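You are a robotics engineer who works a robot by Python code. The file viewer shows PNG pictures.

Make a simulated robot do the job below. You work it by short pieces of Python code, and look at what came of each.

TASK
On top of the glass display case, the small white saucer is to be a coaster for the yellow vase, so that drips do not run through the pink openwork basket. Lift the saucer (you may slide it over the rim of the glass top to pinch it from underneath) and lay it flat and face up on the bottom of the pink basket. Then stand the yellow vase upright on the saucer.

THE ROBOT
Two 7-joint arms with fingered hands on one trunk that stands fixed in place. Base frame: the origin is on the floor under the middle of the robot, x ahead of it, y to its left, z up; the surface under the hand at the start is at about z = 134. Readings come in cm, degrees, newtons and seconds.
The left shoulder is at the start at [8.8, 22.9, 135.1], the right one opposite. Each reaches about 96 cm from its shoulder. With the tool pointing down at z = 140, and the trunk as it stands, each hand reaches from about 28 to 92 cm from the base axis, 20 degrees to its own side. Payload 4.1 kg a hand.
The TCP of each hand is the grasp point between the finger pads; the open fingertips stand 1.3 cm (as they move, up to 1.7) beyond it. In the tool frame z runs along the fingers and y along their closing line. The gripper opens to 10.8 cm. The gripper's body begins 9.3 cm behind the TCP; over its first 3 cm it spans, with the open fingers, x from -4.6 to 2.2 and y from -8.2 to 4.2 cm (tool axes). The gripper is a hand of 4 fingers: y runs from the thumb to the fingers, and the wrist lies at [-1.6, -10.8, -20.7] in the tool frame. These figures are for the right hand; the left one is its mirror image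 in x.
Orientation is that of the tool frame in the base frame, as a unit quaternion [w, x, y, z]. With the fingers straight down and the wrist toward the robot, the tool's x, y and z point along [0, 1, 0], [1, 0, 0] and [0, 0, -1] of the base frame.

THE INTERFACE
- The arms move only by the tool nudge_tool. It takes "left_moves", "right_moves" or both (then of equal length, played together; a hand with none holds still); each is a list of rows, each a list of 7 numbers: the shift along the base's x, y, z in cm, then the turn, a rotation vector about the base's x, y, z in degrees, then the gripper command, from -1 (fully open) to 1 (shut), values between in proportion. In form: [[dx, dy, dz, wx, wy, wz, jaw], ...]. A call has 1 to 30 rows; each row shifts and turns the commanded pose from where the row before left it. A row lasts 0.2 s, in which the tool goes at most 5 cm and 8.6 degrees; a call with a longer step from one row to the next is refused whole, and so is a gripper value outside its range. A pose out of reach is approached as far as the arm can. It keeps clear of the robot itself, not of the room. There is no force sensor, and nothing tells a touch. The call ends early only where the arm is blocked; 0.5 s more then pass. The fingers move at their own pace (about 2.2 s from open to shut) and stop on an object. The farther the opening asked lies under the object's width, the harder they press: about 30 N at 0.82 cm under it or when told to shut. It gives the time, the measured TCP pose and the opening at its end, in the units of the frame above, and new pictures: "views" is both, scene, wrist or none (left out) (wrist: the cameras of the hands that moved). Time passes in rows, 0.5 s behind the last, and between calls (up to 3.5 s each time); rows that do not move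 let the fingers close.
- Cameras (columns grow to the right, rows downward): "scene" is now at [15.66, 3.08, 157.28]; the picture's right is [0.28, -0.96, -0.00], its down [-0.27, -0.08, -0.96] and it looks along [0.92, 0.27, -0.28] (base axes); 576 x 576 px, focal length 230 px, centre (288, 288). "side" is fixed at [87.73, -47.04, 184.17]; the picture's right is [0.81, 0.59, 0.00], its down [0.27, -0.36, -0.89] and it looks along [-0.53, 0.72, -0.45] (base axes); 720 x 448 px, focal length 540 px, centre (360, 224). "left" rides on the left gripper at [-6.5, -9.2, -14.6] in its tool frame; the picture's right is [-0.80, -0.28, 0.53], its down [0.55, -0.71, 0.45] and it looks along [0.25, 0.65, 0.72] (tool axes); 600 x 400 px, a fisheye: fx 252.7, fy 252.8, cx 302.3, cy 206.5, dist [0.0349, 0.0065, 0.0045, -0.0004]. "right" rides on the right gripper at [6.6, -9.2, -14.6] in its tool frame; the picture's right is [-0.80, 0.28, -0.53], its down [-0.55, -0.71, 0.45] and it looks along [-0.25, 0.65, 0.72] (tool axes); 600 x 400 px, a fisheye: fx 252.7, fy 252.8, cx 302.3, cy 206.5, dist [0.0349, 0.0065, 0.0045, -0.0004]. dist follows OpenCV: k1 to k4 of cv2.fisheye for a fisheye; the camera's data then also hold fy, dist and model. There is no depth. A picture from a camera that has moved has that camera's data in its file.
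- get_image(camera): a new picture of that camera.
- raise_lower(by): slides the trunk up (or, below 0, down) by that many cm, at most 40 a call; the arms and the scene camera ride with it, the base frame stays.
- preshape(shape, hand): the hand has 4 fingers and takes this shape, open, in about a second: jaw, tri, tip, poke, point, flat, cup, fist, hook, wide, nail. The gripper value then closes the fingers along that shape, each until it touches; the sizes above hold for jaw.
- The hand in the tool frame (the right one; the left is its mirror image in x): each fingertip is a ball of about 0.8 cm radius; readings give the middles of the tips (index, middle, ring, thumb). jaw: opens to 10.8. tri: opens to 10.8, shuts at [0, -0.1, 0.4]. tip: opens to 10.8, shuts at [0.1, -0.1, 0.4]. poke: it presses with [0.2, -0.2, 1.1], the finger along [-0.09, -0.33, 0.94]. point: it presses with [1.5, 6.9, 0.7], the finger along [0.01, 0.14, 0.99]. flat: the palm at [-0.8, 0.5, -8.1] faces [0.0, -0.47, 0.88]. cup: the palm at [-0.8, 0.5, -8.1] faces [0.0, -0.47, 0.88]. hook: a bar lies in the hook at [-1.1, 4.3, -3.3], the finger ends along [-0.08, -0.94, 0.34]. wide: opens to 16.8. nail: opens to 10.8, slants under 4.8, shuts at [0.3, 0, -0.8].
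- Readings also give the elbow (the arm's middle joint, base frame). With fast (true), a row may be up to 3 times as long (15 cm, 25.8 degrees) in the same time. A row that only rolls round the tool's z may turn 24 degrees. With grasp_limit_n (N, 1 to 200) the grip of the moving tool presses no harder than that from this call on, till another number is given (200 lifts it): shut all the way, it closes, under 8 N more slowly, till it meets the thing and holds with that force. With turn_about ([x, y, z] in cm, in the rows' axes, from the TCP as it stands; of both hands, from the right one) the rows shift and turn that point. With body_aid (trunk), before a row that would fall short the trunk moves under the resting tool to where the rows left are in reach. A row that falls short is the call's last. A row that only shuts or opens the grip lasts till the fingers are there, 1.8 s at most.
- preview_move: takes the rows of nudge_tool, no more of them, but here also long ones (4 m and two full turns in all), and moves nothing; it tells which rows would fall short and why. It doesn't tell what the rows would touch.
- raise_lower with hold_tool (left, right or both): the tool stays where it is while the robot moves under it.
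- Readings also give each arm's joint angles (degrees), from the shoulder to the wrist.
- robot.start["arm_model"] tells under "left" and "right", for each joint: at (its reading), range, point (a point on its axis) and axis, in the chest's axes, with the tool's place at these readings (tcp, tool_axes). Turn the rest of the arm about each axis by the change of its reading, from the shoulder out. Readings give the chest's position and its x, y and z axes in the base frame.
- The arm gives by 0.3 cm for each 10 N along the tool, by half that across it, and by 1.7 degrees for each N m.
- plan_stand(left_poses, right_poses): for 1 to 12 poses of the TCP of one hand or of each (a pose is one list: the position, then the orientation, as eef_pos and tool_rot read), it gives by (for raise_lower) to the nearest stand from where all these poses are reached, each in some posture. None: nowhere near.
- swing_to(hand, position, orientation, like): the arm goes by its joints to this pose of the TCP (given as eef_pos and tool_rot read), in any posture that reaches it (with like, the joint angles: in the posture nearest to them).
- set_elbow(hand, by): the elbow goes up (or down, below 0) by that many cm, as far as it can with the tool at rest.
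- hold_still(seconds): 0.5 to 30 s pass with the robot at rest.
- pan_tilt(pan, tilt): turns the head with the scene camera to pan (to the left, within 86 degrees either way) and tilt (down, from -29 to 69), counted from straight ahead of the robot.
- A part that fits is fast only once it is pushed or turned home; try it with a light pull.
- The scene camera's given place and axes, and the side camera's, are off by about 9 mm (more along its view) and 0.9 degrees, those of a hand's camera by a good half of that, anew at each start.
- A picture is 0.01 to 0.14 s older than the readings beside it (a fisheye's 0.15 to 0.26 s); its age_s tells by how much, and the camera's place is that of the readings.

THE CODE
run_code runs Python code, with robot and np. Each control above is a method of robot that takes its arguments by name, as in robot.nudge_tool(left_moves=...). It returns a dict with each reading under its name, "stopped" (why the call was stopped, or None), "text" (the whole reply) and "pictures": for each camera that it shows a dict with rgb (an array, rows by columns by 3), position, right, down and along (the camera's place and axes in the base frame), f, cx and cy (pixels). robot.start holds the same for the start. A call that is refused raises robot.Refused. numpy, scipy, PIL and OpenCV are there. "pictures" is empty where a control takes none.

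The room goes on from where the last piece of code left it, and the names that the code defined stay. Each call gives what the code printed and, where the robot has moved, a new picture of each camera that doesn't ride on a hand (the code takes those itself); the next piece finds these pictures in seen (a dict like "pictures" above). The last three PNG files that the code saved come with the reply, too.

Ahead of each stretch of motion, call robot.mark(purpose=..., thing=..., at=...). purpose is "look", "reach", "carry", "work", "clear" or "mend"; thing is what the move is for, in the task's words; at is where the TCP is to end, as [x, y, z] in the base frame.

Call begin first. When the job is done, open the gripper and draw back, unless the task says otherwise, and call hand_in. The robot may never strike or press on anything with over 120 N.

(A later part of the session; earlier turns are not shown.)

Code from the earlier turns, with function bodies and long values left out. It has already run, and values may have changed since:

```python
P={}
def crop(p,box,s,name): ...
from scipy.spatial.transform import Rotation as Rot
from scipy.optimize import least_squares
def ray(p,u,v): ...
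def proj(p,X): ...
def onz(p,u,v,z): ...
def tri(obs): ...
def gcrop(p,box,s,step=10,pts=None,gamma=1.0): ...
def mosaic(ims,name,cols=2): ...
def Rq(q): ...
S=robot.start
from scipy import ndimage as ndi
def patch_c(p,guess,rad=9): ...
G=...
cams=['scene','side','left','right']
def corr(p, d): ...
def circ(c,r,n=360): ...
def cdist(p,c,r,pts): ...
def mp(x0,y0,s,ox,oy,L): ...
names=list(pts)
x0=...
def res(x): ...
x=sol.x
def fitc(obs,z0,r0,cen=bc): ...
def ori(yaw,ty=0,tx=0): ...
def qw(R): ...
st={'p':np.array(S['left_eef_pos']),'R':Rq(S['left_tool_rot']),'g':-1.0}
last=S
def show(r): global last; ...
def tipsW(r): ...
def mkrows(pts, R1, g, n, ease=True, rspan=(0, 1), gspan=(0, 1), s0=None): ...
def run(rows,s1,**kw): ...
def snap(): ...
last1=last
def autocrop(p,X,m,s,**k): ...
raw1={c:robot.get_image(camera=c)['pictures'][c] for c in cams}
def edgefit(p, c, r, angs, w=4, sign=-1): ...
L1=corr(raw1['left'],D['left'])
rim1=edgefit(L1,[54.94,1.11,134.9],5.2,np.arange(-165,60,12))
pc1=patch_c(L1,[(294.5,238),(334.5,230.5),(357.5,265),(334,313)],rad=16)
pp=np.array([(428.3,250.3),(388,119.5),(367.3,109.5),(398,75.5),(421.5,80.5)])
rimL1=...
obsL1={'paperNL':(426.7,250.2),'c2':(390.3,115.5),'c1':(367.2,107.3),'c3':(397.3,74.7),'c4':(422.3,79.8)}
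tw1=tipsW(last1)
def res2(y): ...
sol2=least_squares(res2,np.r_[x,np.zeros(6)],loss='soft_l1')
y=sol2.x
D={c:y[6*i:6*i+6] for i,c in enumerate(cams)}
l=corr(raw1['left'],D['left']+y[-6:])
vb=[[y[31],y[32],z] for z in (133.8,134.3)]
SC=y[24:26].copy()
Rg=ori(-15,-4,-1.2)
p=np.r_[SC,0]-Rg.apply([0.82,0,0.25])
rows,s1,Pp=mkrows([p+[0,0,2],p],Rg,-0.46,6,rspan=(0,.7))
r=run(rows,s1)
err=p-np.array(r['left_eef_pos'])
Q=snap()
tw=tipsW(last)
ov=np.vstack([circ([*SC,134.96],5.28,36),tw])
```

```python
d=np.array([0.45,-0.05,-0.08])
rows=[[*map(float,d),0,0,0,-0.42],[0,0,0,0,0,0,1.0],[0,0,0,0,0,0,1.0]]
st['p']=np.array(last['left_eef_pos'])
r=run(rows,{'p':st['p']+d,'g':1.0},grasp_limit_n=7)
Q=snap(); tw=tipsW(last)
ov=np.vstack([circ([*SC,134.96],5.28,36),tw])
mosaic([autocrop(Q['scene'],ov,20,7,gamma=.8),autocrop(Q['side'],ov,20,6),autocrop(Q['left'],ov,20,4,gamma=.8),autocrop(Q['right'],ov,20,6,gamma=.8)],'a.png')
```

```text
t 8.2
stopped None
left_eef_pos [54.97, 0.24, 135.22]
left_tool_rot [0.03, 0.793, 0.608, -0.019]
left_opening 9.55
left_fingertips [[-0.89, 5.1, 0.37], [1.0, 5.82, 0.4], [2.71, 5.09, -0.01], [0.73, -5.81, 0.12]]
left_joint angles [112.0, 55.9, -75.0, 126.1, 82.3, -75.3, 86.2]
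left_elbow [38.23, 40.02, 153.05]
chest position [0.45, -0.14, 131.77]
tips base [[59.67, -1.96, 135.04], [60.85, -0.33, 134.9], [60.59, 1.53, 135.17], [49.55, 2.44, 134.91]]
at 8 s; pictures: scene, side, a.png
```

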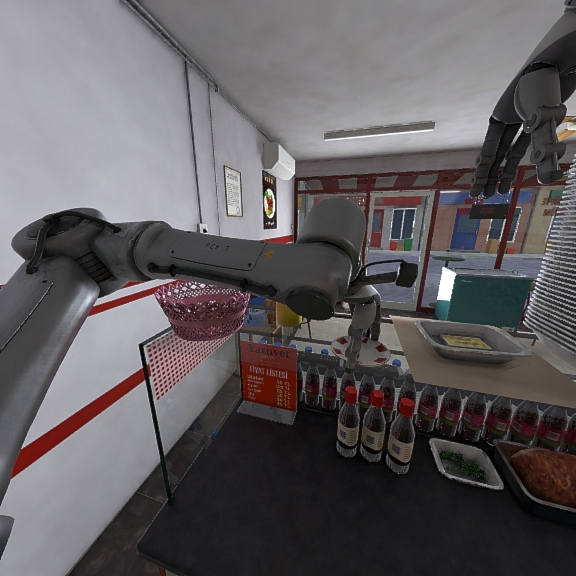

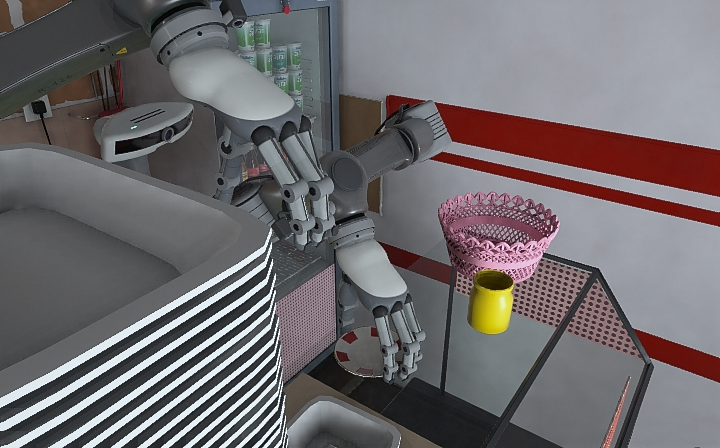

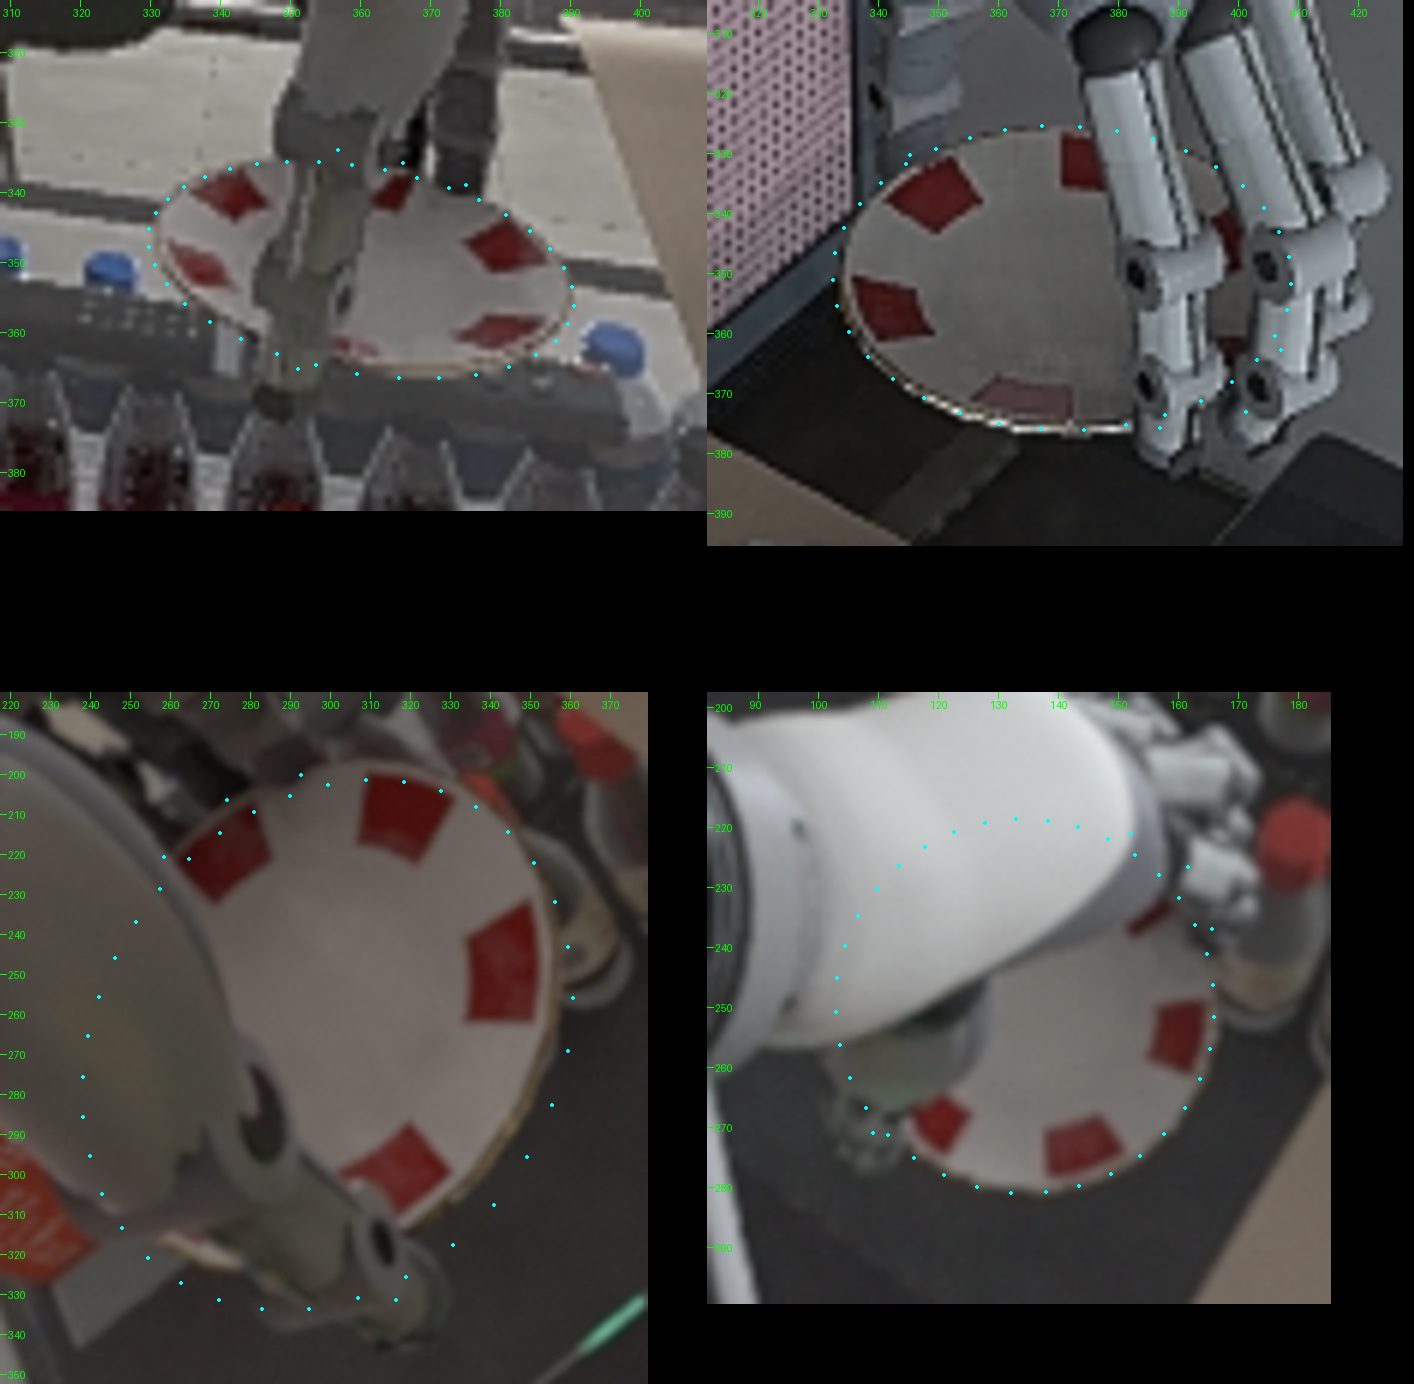

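```python
Q3=Q; last3=last
mosaic([gcrop(Q['left'],(235,170,375,350),6,gamma=.6),gcrop(Q['side'],(370,335,430,392),14,gamma=.8)],'a.png')
mosaic([gcrop(Q['scene'],(335,322,395,378),14,gamma=.6),gcrop(Q['right'],(145,205,185,250),18,gamma=.8)],'b.png')
```

```text
at 8 s; pictures: a.png, b.png
```

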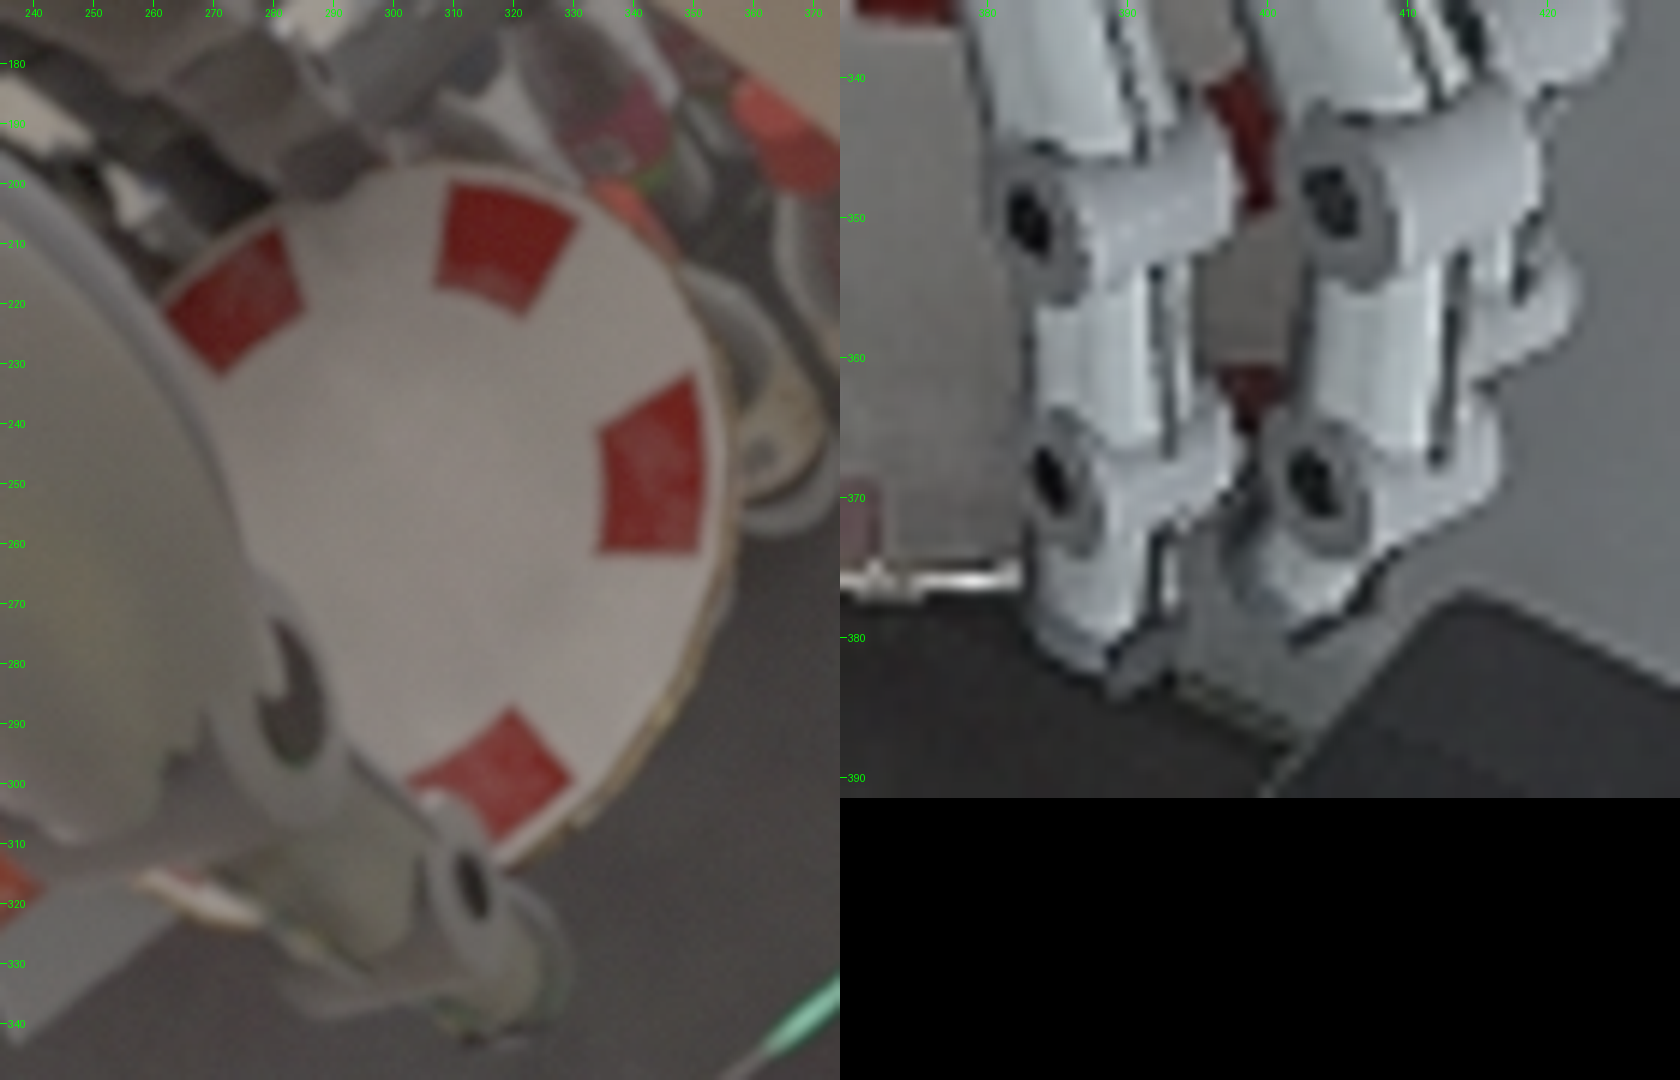

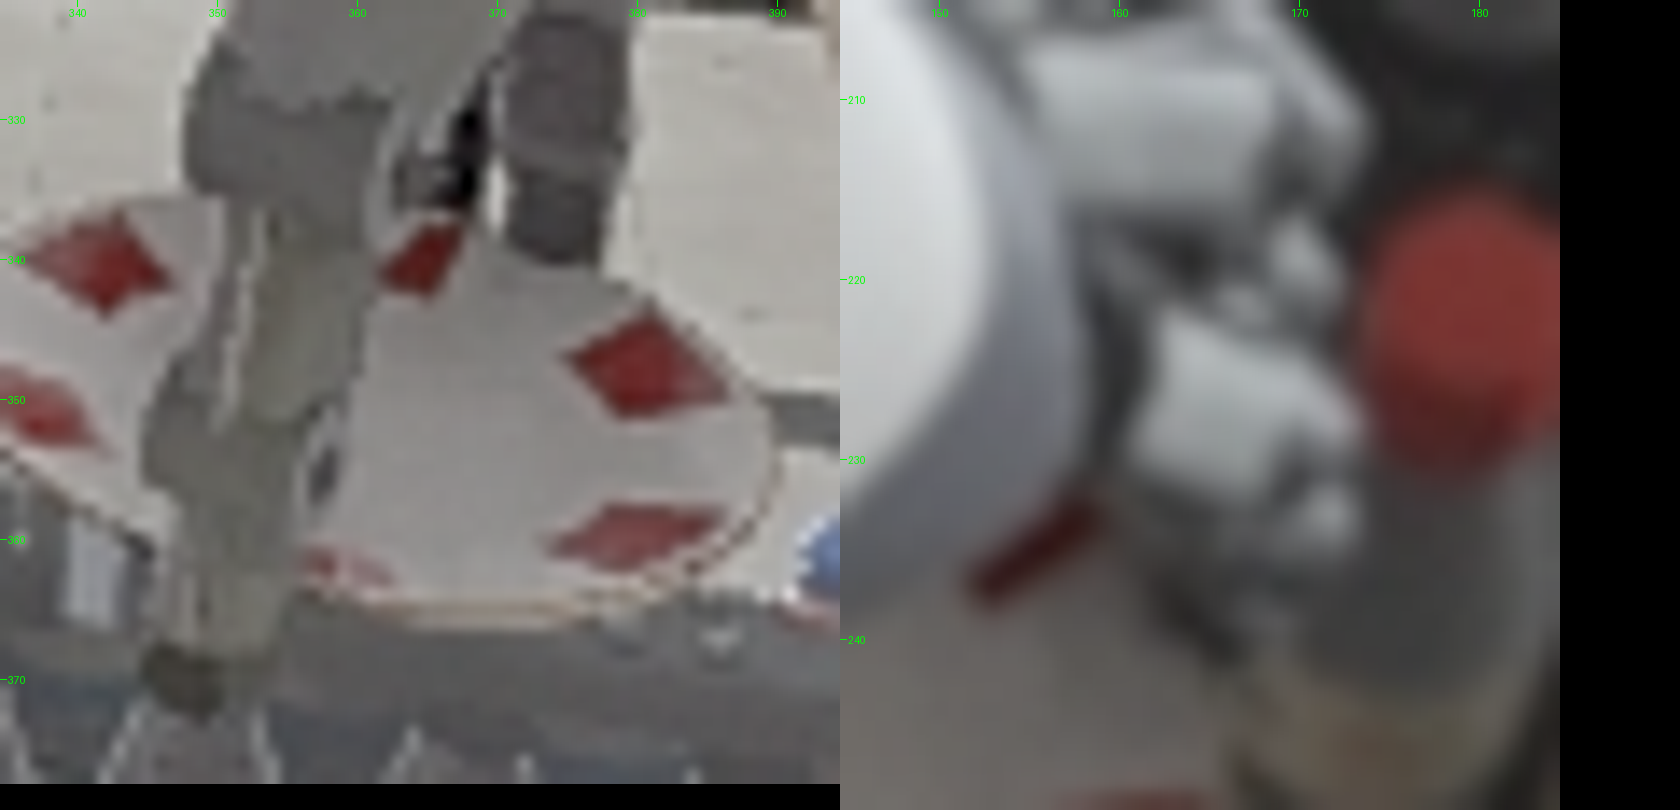

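```python
# corners: (patch angle idx, side(+1 ccw/-1), outer?, u,v)
def cor(x0,y0,s,L): return [(k,sd,o,*mp(x0,y0,s,0,0,[(a,b)])[0]) for k,sd,o,a,b in L]
cor1=cor(255,205,6,[(5,1,1,170,212),(5,-1,1,274,128),(5,-1,0,308,212),(5,1,0,229,271),(4,1,1,428,96),(4,-1,1,550,136),(4,-1,0,502,228),(4,1,0,415,192),(3,1,1,651,277),(3,-1,1,659,445),(3,-1,0,568,438),(3,1,0,566,325),(2,1,1,558,637),(2,-1,1,415,730),(2,-1,0,407,632),(2,1,0,502,568)])
cor3=cor(235,170,6,[(5,1,1,161,315),(5,-1,1,279,222),(5,-1,0,308,311),(5,1,0,221,381),(4,1,1,449,182),(4,-1,1,583,221),(4,-1,0,525,322),(4,1,0,432,285),(3,1,1,696,368),(3,-1,1,700,555),(3,-1,0,596,553),(3,1,0,596,431),(2,1,1,577,783),(2,1,0,512,703),(2,-1,0,403,779)])
rim3=mp(235,170,6,0,0,[(165,292),(230,232),(450,157),(560,178),(690,280),(740,440),(722,610),(660,740),(585,825),(520,868),(240,928),(180,912)])
def smodel(cs,m): # m: ri,zi,ro,zo,half
    out=[]
    for k,sd,o,_,_ in cs:
        a=np.radians(60*k+sd*m[4]); r_,z_=(m[2],m[3]) if o else (m[0],m[1]); out.append([r_*np.cos(a),r_*np.sin(a),z_])
    return np.array(out)
def sres(p,pose,m,cs,rim,R=5.28):
    Rr=Rot.from_rotvec([pose[3],pose[4],0],degrees=True)*Rot.from_euler('z',pose[5],degrees=True)
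    q=dict(p); Ri=Rr.inv(); q['position']=Ri.apply(p['position']-pose[:3])
    for k in('right','down','along'): q[k]=Ri.apply(p[k])
    r=list((proj(q,smodel(cs,m))-np.array([c[3:] for c in cs])).ravel()) if cs else []
    return np.r_[r,cdist(q,[0,0,0],R,rim)]
def f(v):
    return np.r_[sres(l,v[:6],v[12:],cor1,rimL1),sres(Q3['left'],v[6:12],v[12:],cor3,rim3),v[3:5]/.2]
s=least_squares(f,[55,1,135,0,0,52]*2+[3.5,-.3,4.9,0,14]); print(np.sqrt((s.fun**2).mean()),s.x); SM=s.x[12:]
Rt=Rq(last3['left_tool_rot']); print('saucer in tool',Rt.inv().apply(s.x[6:9]-np.array(last3['left_eef_pos'])))
for c,g in [('scene',G['scene']),('side',G['side']),('right',G['right'])]:
    print(c,np.round(patch_c(Q3[c],g)-patch_c(raw1[c],g),1).tolist())
```

```text
0.3283862784147273 [ 54.97   1.16 134.92   0.01  -0.02  51.95  55.46   0.91 135.02  -0.17  -0.35  52.48   3.46  -0.38   4.91   0.04  13.49]
saucer in tool [0.79 0.29 0.16]
scene [[1.1, -0.2], [2.2, -0.0], [-0.3, -0.9], [0.4, -1.1], [4.3, 0.2], [0.8, -0.5]]
side [[0.3, 0.7], [-1.9, 0.2], [-1.0, 0.2], [-3.9, 2.8], [1.3, 0.8], [0.8, 0.9]]
right [[-0.0, -3.4], [-4.2, -6.7], [1.2, -1.0], [1.3, -0.7], [2.6, 0.6], [0.6, 0.8]]
at 8 s; pictures: none, as the robot has not moved
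```

```python
SIT=np.array([0.79,0.29,0.16])
robot.mark(purpose='carry',thing='small white saucer',at=[58.0,33.8,135.5])
rows=[[0,0,dz,0,0,0,1.0] for dz in (0.4,0.6,0.8,0.8,0.5)]
r=run(rows,{})
st['p']=np.array(r['left_eef_pos'])
Q=snap(); tw=tipsW(last)
def saucerW(r): return np.array(r['left_eef_pos'])+Rq(r['left_tool_rot']).apply(SIT)
ov=np.vstack([circ(saucerW(last),5.28,36),tw])
mosaic([autocrop(Q['scene'],ov,20,7,gamma=.8),autocrop(Q['side'],ov,20,6),autocrop(Q['left'],ov,20,4,gamma=.7),autocrop(Q['right'],ov,20,6,gamma=.8)],'a.png')
```

```text
t 9.7
stopped None
left_eef_pos [54.77, 0.18, 138.03]
left_tool_rot [0.028, 0.793, 0.608, -0.021]
left_opening 9.2
left_fingertips [[-0.93, 5.04, 0.49], [0.92, 5.35, 0.43], [2.71, 5.09, -0.01], [0.7, -5.54, 0.2]]
left_joint angles [114.2, 56.0, -73.0, 123.2, 86.5, -76.9, 83.5]
left_elbow [37.46, 39.36, 154.26]
chest position [0.47, -0.14, 131.76]
tips base [[59.4, -2.06, 137.7], [60.18, -0.35, 137.64], [60.39, 1.47, 137.95], [49.6, 2.27, 137.68]]
at 10 s; pictures: scene, side, a.png
```

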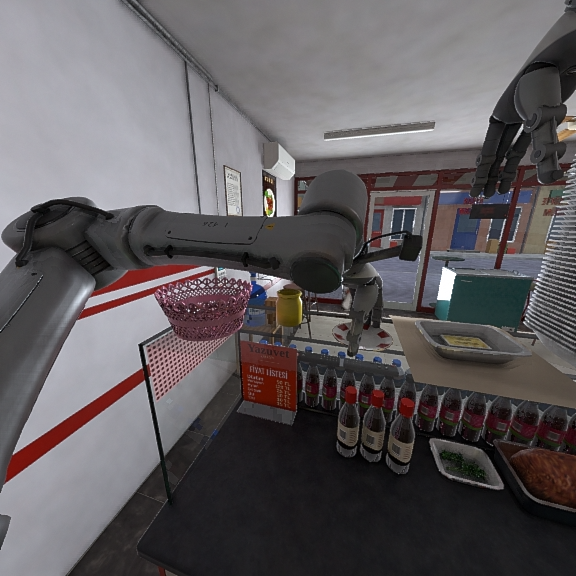

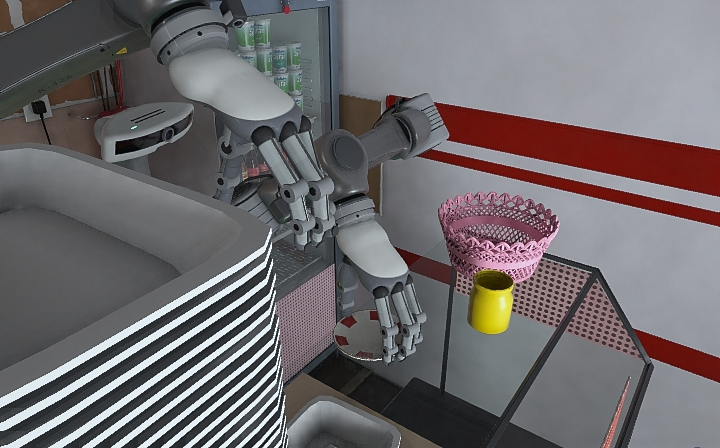

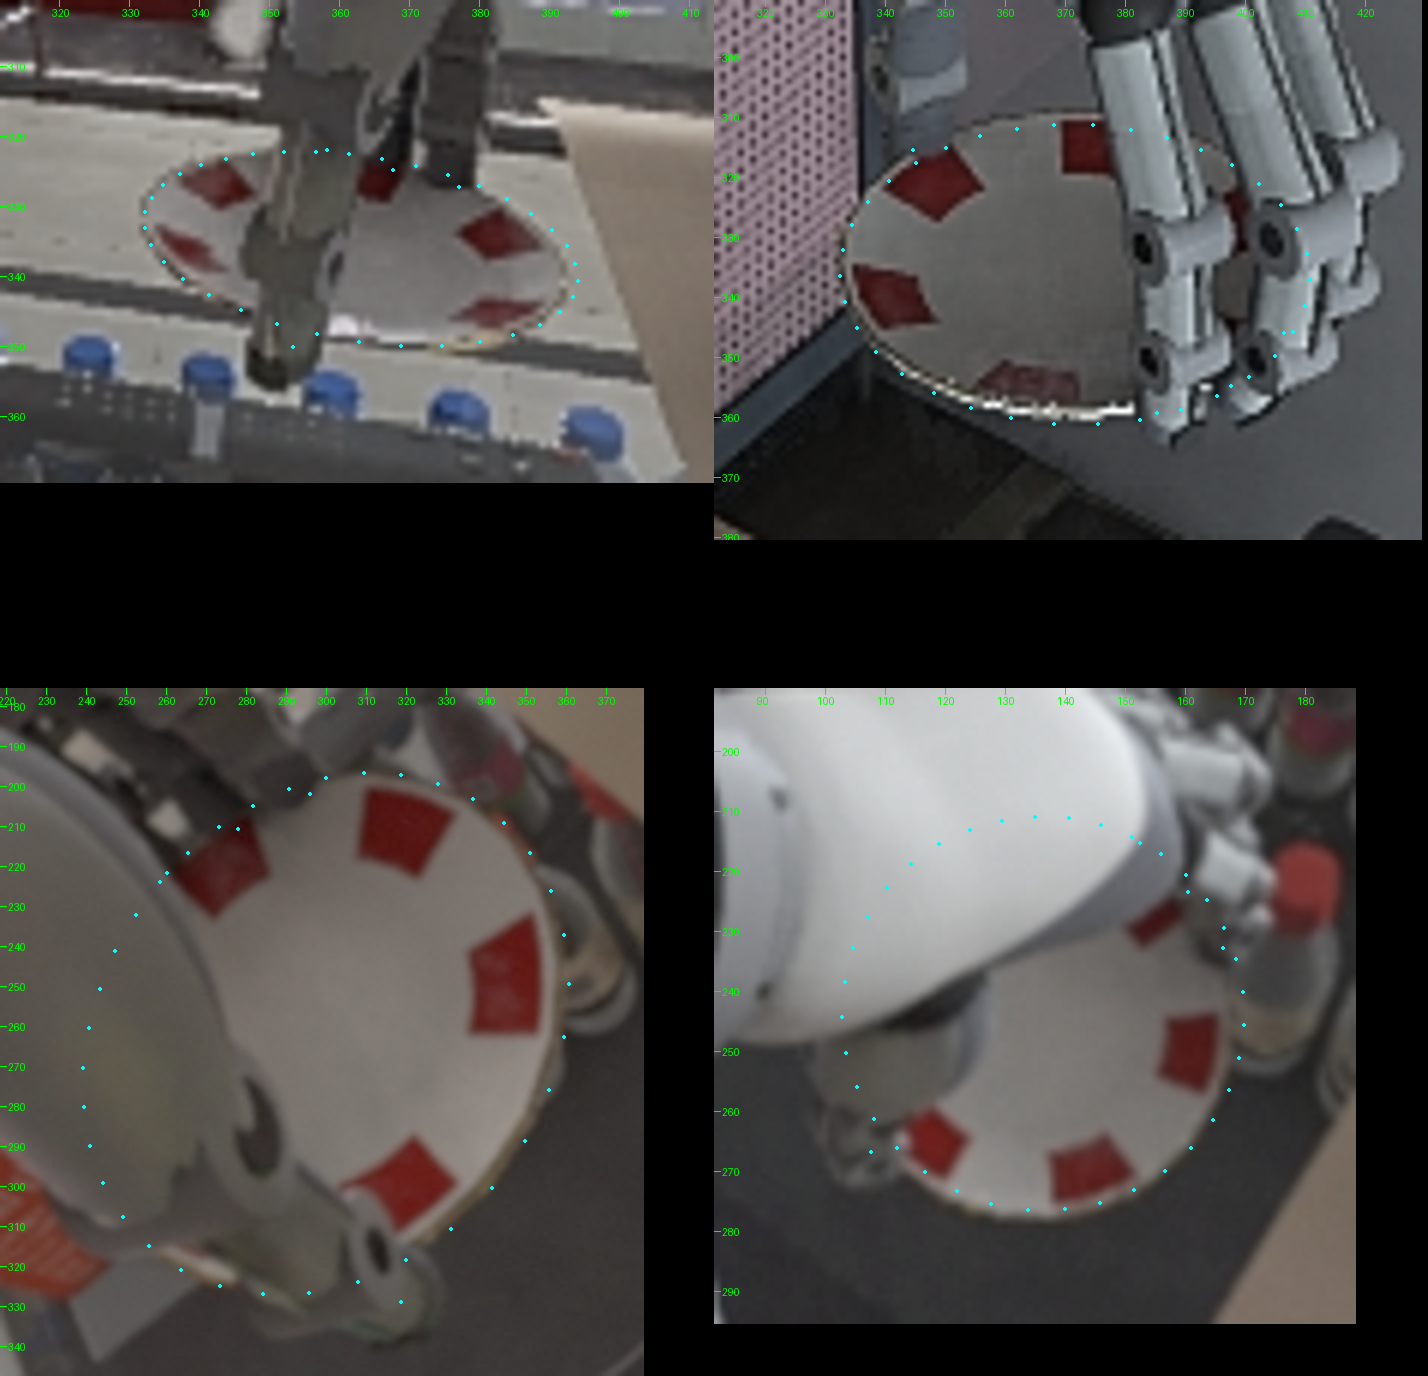

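```python
BC=y[35:37].copy()
Rb=ori(-5,-4,-1.2)
p=np.r_[BC,0]-Rb.apply([0.8,0.2,0.16]); p[2]=146.6
rows,s1,Pp=mkrows([[54.8,1,150],[55,14,150.5],p+[0,-4,4],p],Rb,1.0,18)
print(np.round(Pp,1)); pv=robot.preview_move(left_moves=rows+[[0,0,-11.3,0,0,0,1]])['text']; print(pv)
if 'every row is in reach' in pv:
    r=run(rows,s1)
    Q=snap(); tw=tipsW(last)
    ov=np.vstack([circ(saucerW(last),5.28,36),circ([*BC,143.41],10.14,48),circ([*BC,134.78],7.28,36)])
    mosaic([autocrop(Q['scene'],ov,15,6,gamma=.8),autocrop(Q['side'],ov,15,5),autocrop(Q['left'],ov,15,3,gamma=.7),autocrop(Q['right'],ov,15,5,gamma=.8)],'a.png')
```

```text
[[ 54.8   0.2 138. ]
 [ 54.8   0.3 138.8]
 [ 54.8   0.5 140. ]
 [ 54.8   1.  141.6]
 [ 54.8   1.9 143.4]
 [ 54.9   3.5 145.2]
 [ 55.    5.7 146.8]
 [ 55.2   8.4 148. ]
 [ 55.5  11.3 148.8]
 [ 55.8  14.5 149.3]
 [ 56.1  17.6 149.6]
 [ 56.5  20.7 149.6]
 [ 56.8  23.6 149.5]
 [ 57.2  26.2 149.2]
 [ 57.5  28.6 148.8]
 [ 57.7  30.6 148.3]
 [ 57.9  32.1 147.7]
 [ 57.9  33.2 147.1]
 [ 58.   33.8 146.6]]
every row is in reach
left fingertips at the last pose, as now bent (base frame): [[63.0, 32.5, 135.0], [63.6, 34.4, 135.0], [63.4, 36.1, 135.3], [52.6, 35.0, 135.0]]
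t 14.5
stopped None
left_eef_pos [58.04, 33.83, 146.75]
left_tool_rot [0.031, 0.738, 0.674, -0.016]
left_opening 9.38
left_fingertips [[-0.93, 5.04, 0.49], [0.92, 5.35, 0.43], [2.73, 5.04, 0.08], [0.63, -5.62, 0.3]]
left_joint angles [109.7, 89.9, -68.6, 110.5, 100.4, -81.8, 45.3]
left_elbow [21.89, 55.48, 150.61]
chest position [0.55, 0.09, 131.72]
tips base [[62.98, 32.42, 146.44], [63.46, 34.24, 146.39], [63.31, 36.09, 146.61], [52.51, 34.94, 146.27]]
at 15 s; pictures: scene, side, a.png
```

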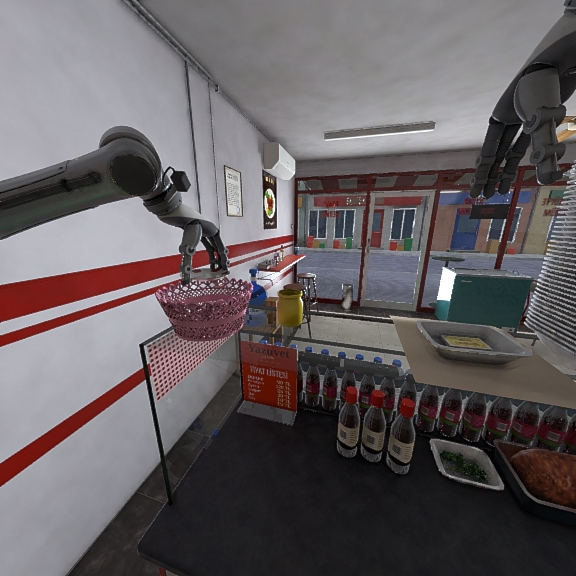

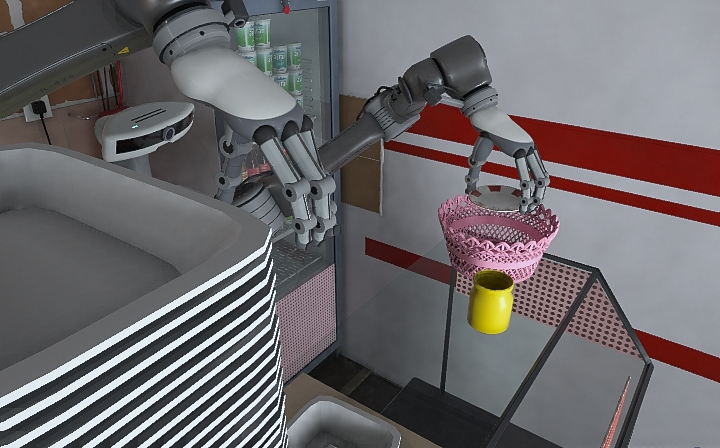

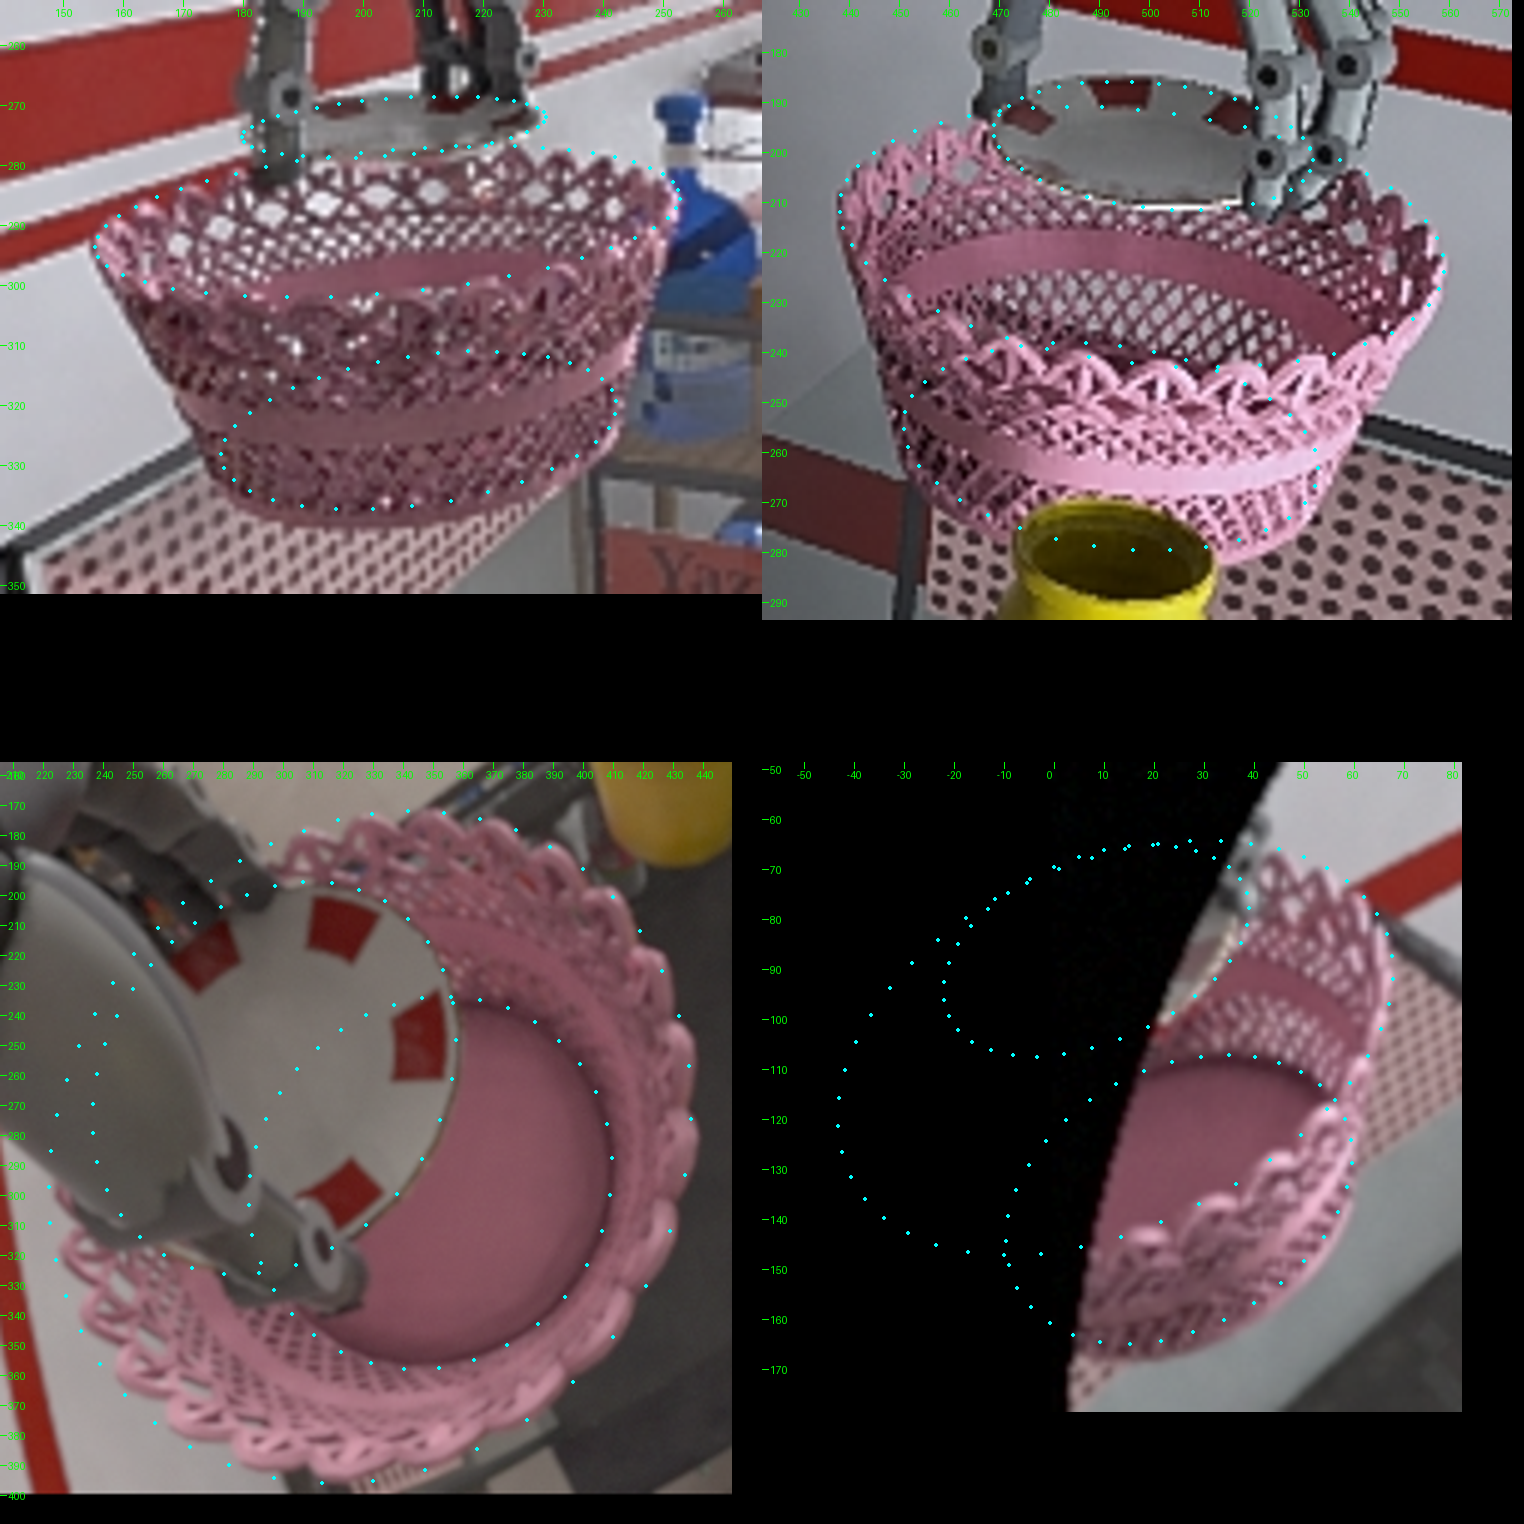

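```python
Q5=Q; last5=last
ringL=edgefit(Q['left'],[*BC,134.6],7.2,np.arange(-190,-20,10),w=6,sign=1)
f=lambda v:cdist(Q['left'],[v[0],v[1],134.78],v[2],ringL)
s=least_squares(f,[*BC,7.28],loss='soft_l1'); print('ring',s.x,np.round(s.fun,1))
print('saucer',saucerW(last))
tgt=np.r_[0.5*(BC+s.x[:2]),0]-Rq(last['left_tool_rot']).apply([0.8,0.2,0.16]); tgt[2]=135.5
print(tgt)
st['p']=np.array(last['left_eef_pos'])
d=tgt-st['p']
fr=np.array([.04,.09,.13,.15,.15,.13,.11,.08,.05,.035,.02,.015]); fr/=fr.sum()
fx=np.zeros(12); fx[:4]=.25
rows=[[float(d[0]*a),float(d[1]*a),float(d[2]*b),0,0,0,1.0] for a,b in zip(fx,fr)]
r=run(rows,{'p':tgt})
Q=snap(); tw=tipsW(last)
ov=np.vstack([circ(saucerW(last),5.28,36),circ([*BC,143.41],10.14,48),circ([*BC,134.78],7.28,36)])
mosaic([autocrop(Q['scene'],ov,15,6,gamma=.8),autocrop(Q['side'],ov,15,5),gcrop(Q['left'],(200,130,440,370),3,pts=proj(Q['left'],ov),gamma=.7),gcrop(Q['right'],(0,50,100,190),5,pts=proj(Q['right'],ov),gamma=.8)],'a.png')
```

```text
ring [58.26 34.36  7.32] [ 0.1 -0.   0.2  0.   0.2 -0.4 -0.2  0.  -0.9  1.8 -0.1 -1.3  1.6  1.3 -2.3  1.2 -1.3]
saucer [ 58.4   34.58 146.55]
[ 57.97  33.69 135.5 ]
t 17.4
stopped None
left_eef_pos [57.95, 33.71, 135.66]
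left_tool_rot [0.032, 0.738, 0.674, -0.016]
left_opening 9.22
left_fingertips [[-0.93, 5.04, 0.49], [0.92, 5.35, 0.43], [2.7, 5.09, 0.15], [0.69, -5.58, 0.28]]
left_joint angles [100.9, 95.3, -74.7, 123.8, 91.6, -68.1, 51.4]
left_elbow [19.65, 57.54, 147.78]
chest position [0.33, 0.09, 131.64]
tips base [[62.89, 32.3, 135.36], [63.37, 34.12, 135.31], [63.27, 35.93, 135.46], [52.46, 34.88, 135.19]]
at 17 s; pictures: scene, side, a.png
```

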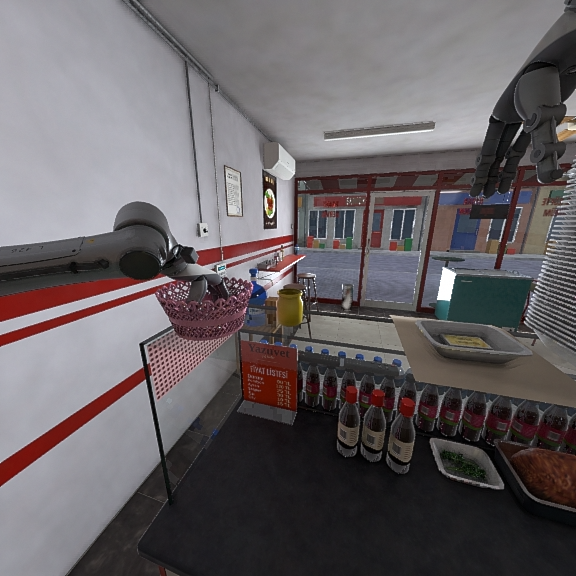

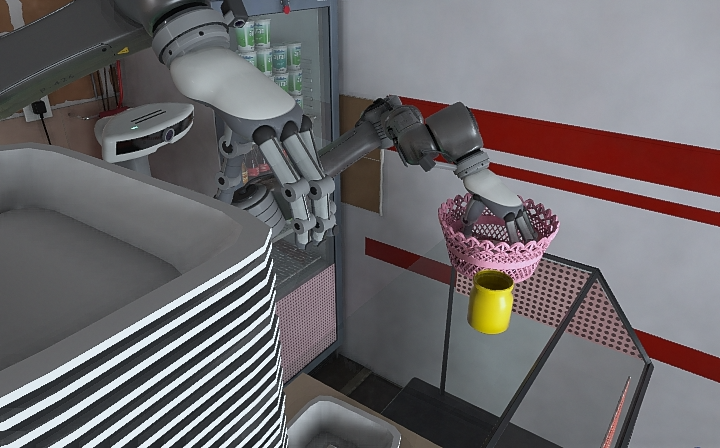

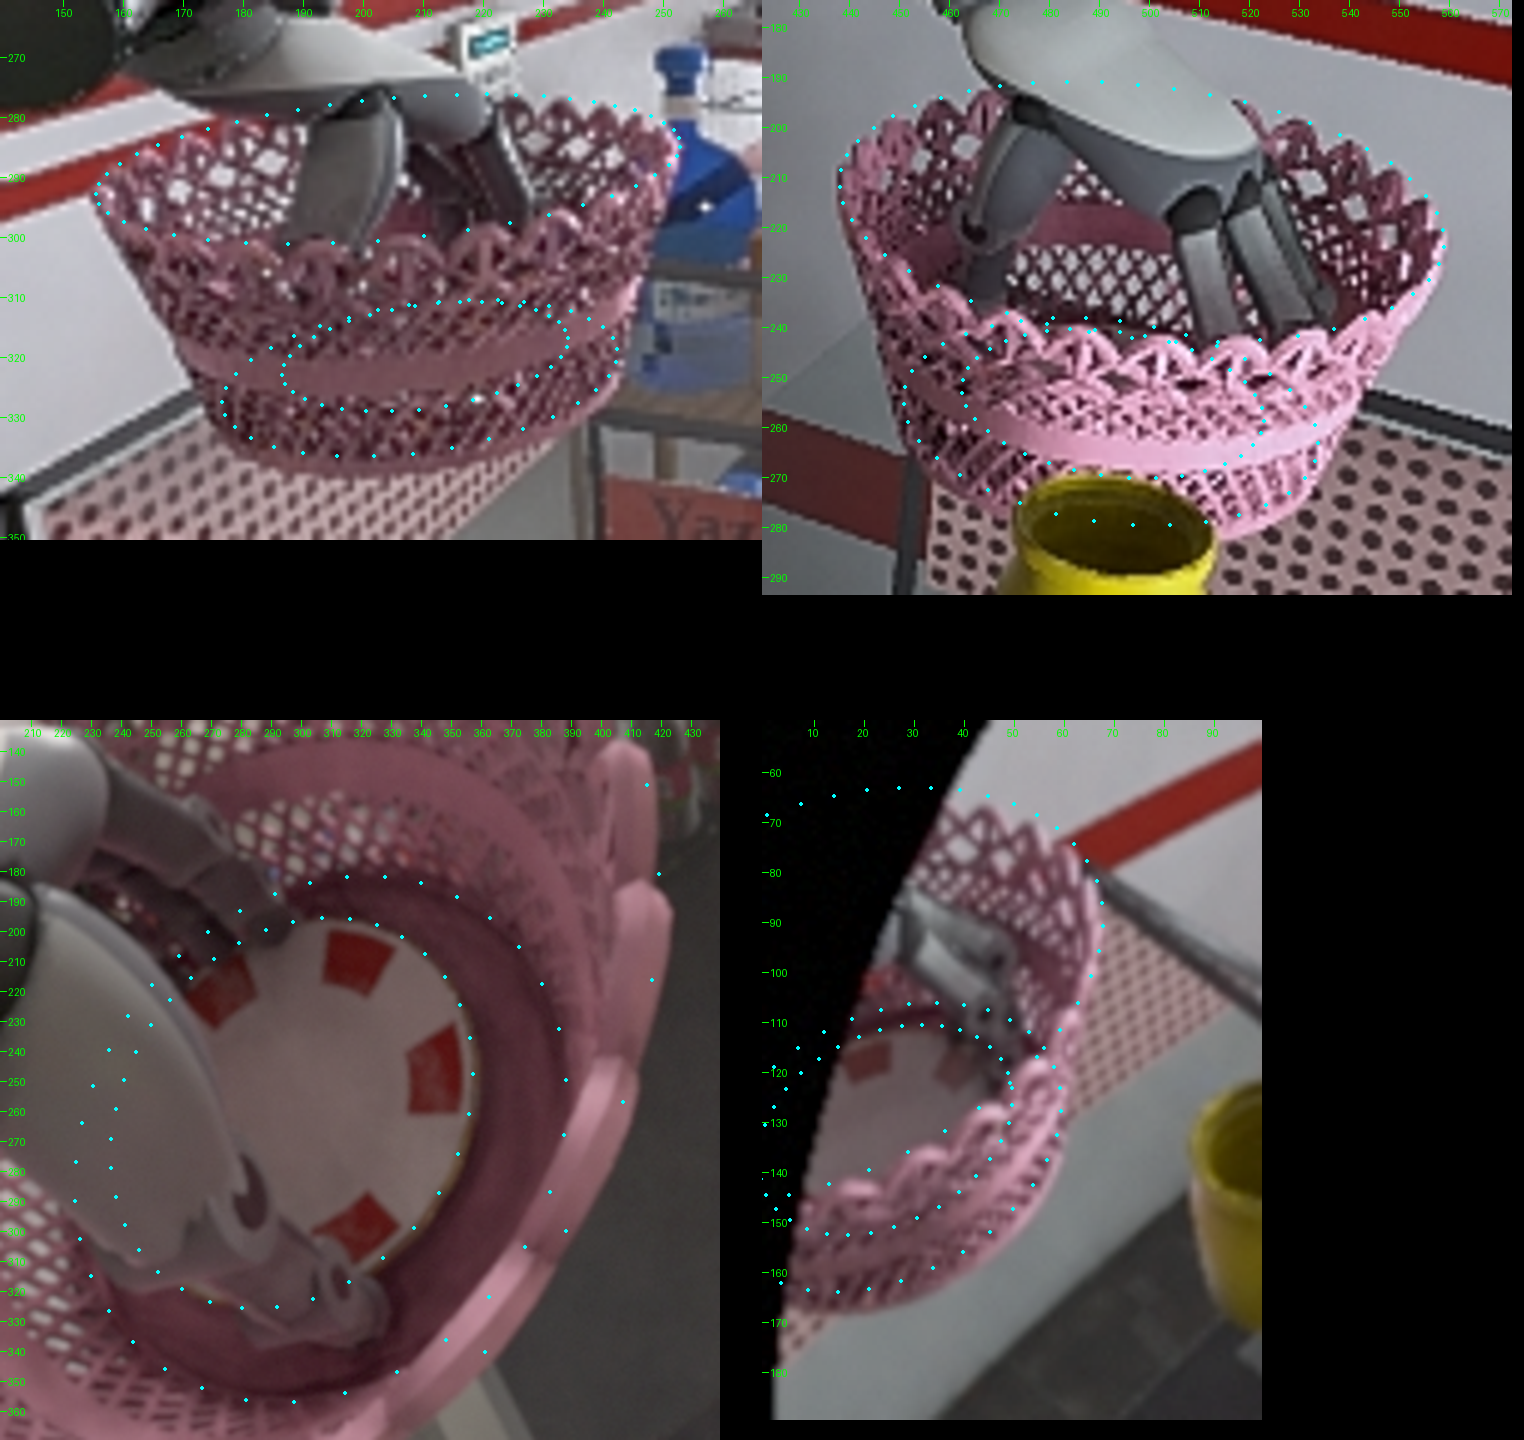

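```python
r=run([[0,0,-0.12,0,0,0,1.0],[0,0,-0.1,0,0,0,1.0]],{})
robot.mark(purpose='clear',thing='small white saucer',at=[58.0,33.7,147.0])
r=run([[0,0,0,0,0,0,-0.325],[0,0,0,0,0,0,-0.325]],{'g':-0.325})
Q=snap(); tw=tipsW(last)
ov=np.vstack([circ(saucerW(last),5.28,36),tw])
mosaic([gcrop(Q['left'],(200,130,440,370),4,pts=proj(Q['left'],ov),gamma=.6),gcrop(Q['right'],(0,50,100,190),6,pts=proj(Q['right'],ov),gamma=.8)],'a.png')
```

```text
t 18.3
stopped None
left_eef_pos [57.95, 33.69, 135.63]
left_tool_rot [0.031, 0.738, 0.674, -0.015]
left_opening 9.06
left_fingertips [[-0.93, 5.04, 0.49], [0.92, 5.35, 0.43], [2.7, 5.09, 0.15], [0.69, -5.58, 0.28]]
left_joint angles [100.8, 95.2, -74.7, 123.8, 91.5, -68.1, 51.4]
left_elbow [19.72, 57.36, 147.66]
chest position [0.28, 0.07, 131.64]
tips base [[62.89, 32.28, 135.33], [63.37, 34.1, 135.28], [63.27, 35.91, 135.44], [52.46, 34.86, 135.16]]
t 20.6
stopped None
left_eef_pos [57.87, 33.61, 135.41]
left_tool_rot [0.034, 0.737, 0.675, -0.012]
left_opening 10.51
left_fingertips [[-0.89, 5.89, 0.41], [0.94, 6.26, 0.31], [2.75, 6.46, -0.04], [0.71, -5.98, 0.21]]
left_joint angles [100.7, 95.4, -74.7, 124.1, 91.1, -67.7, 51.9]
left_elbow [19.72, 57.68, 147.76]
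chest position [0.28, 0.07, 131.63]
tips base [[63.67, 32.19, 135.26], [64.19, 33.98, 135.25], [64.54, 35.79, 135.49], [51.98, 34.82, 134.95]]
at 21 s; pictures: scene, side, a.png
```

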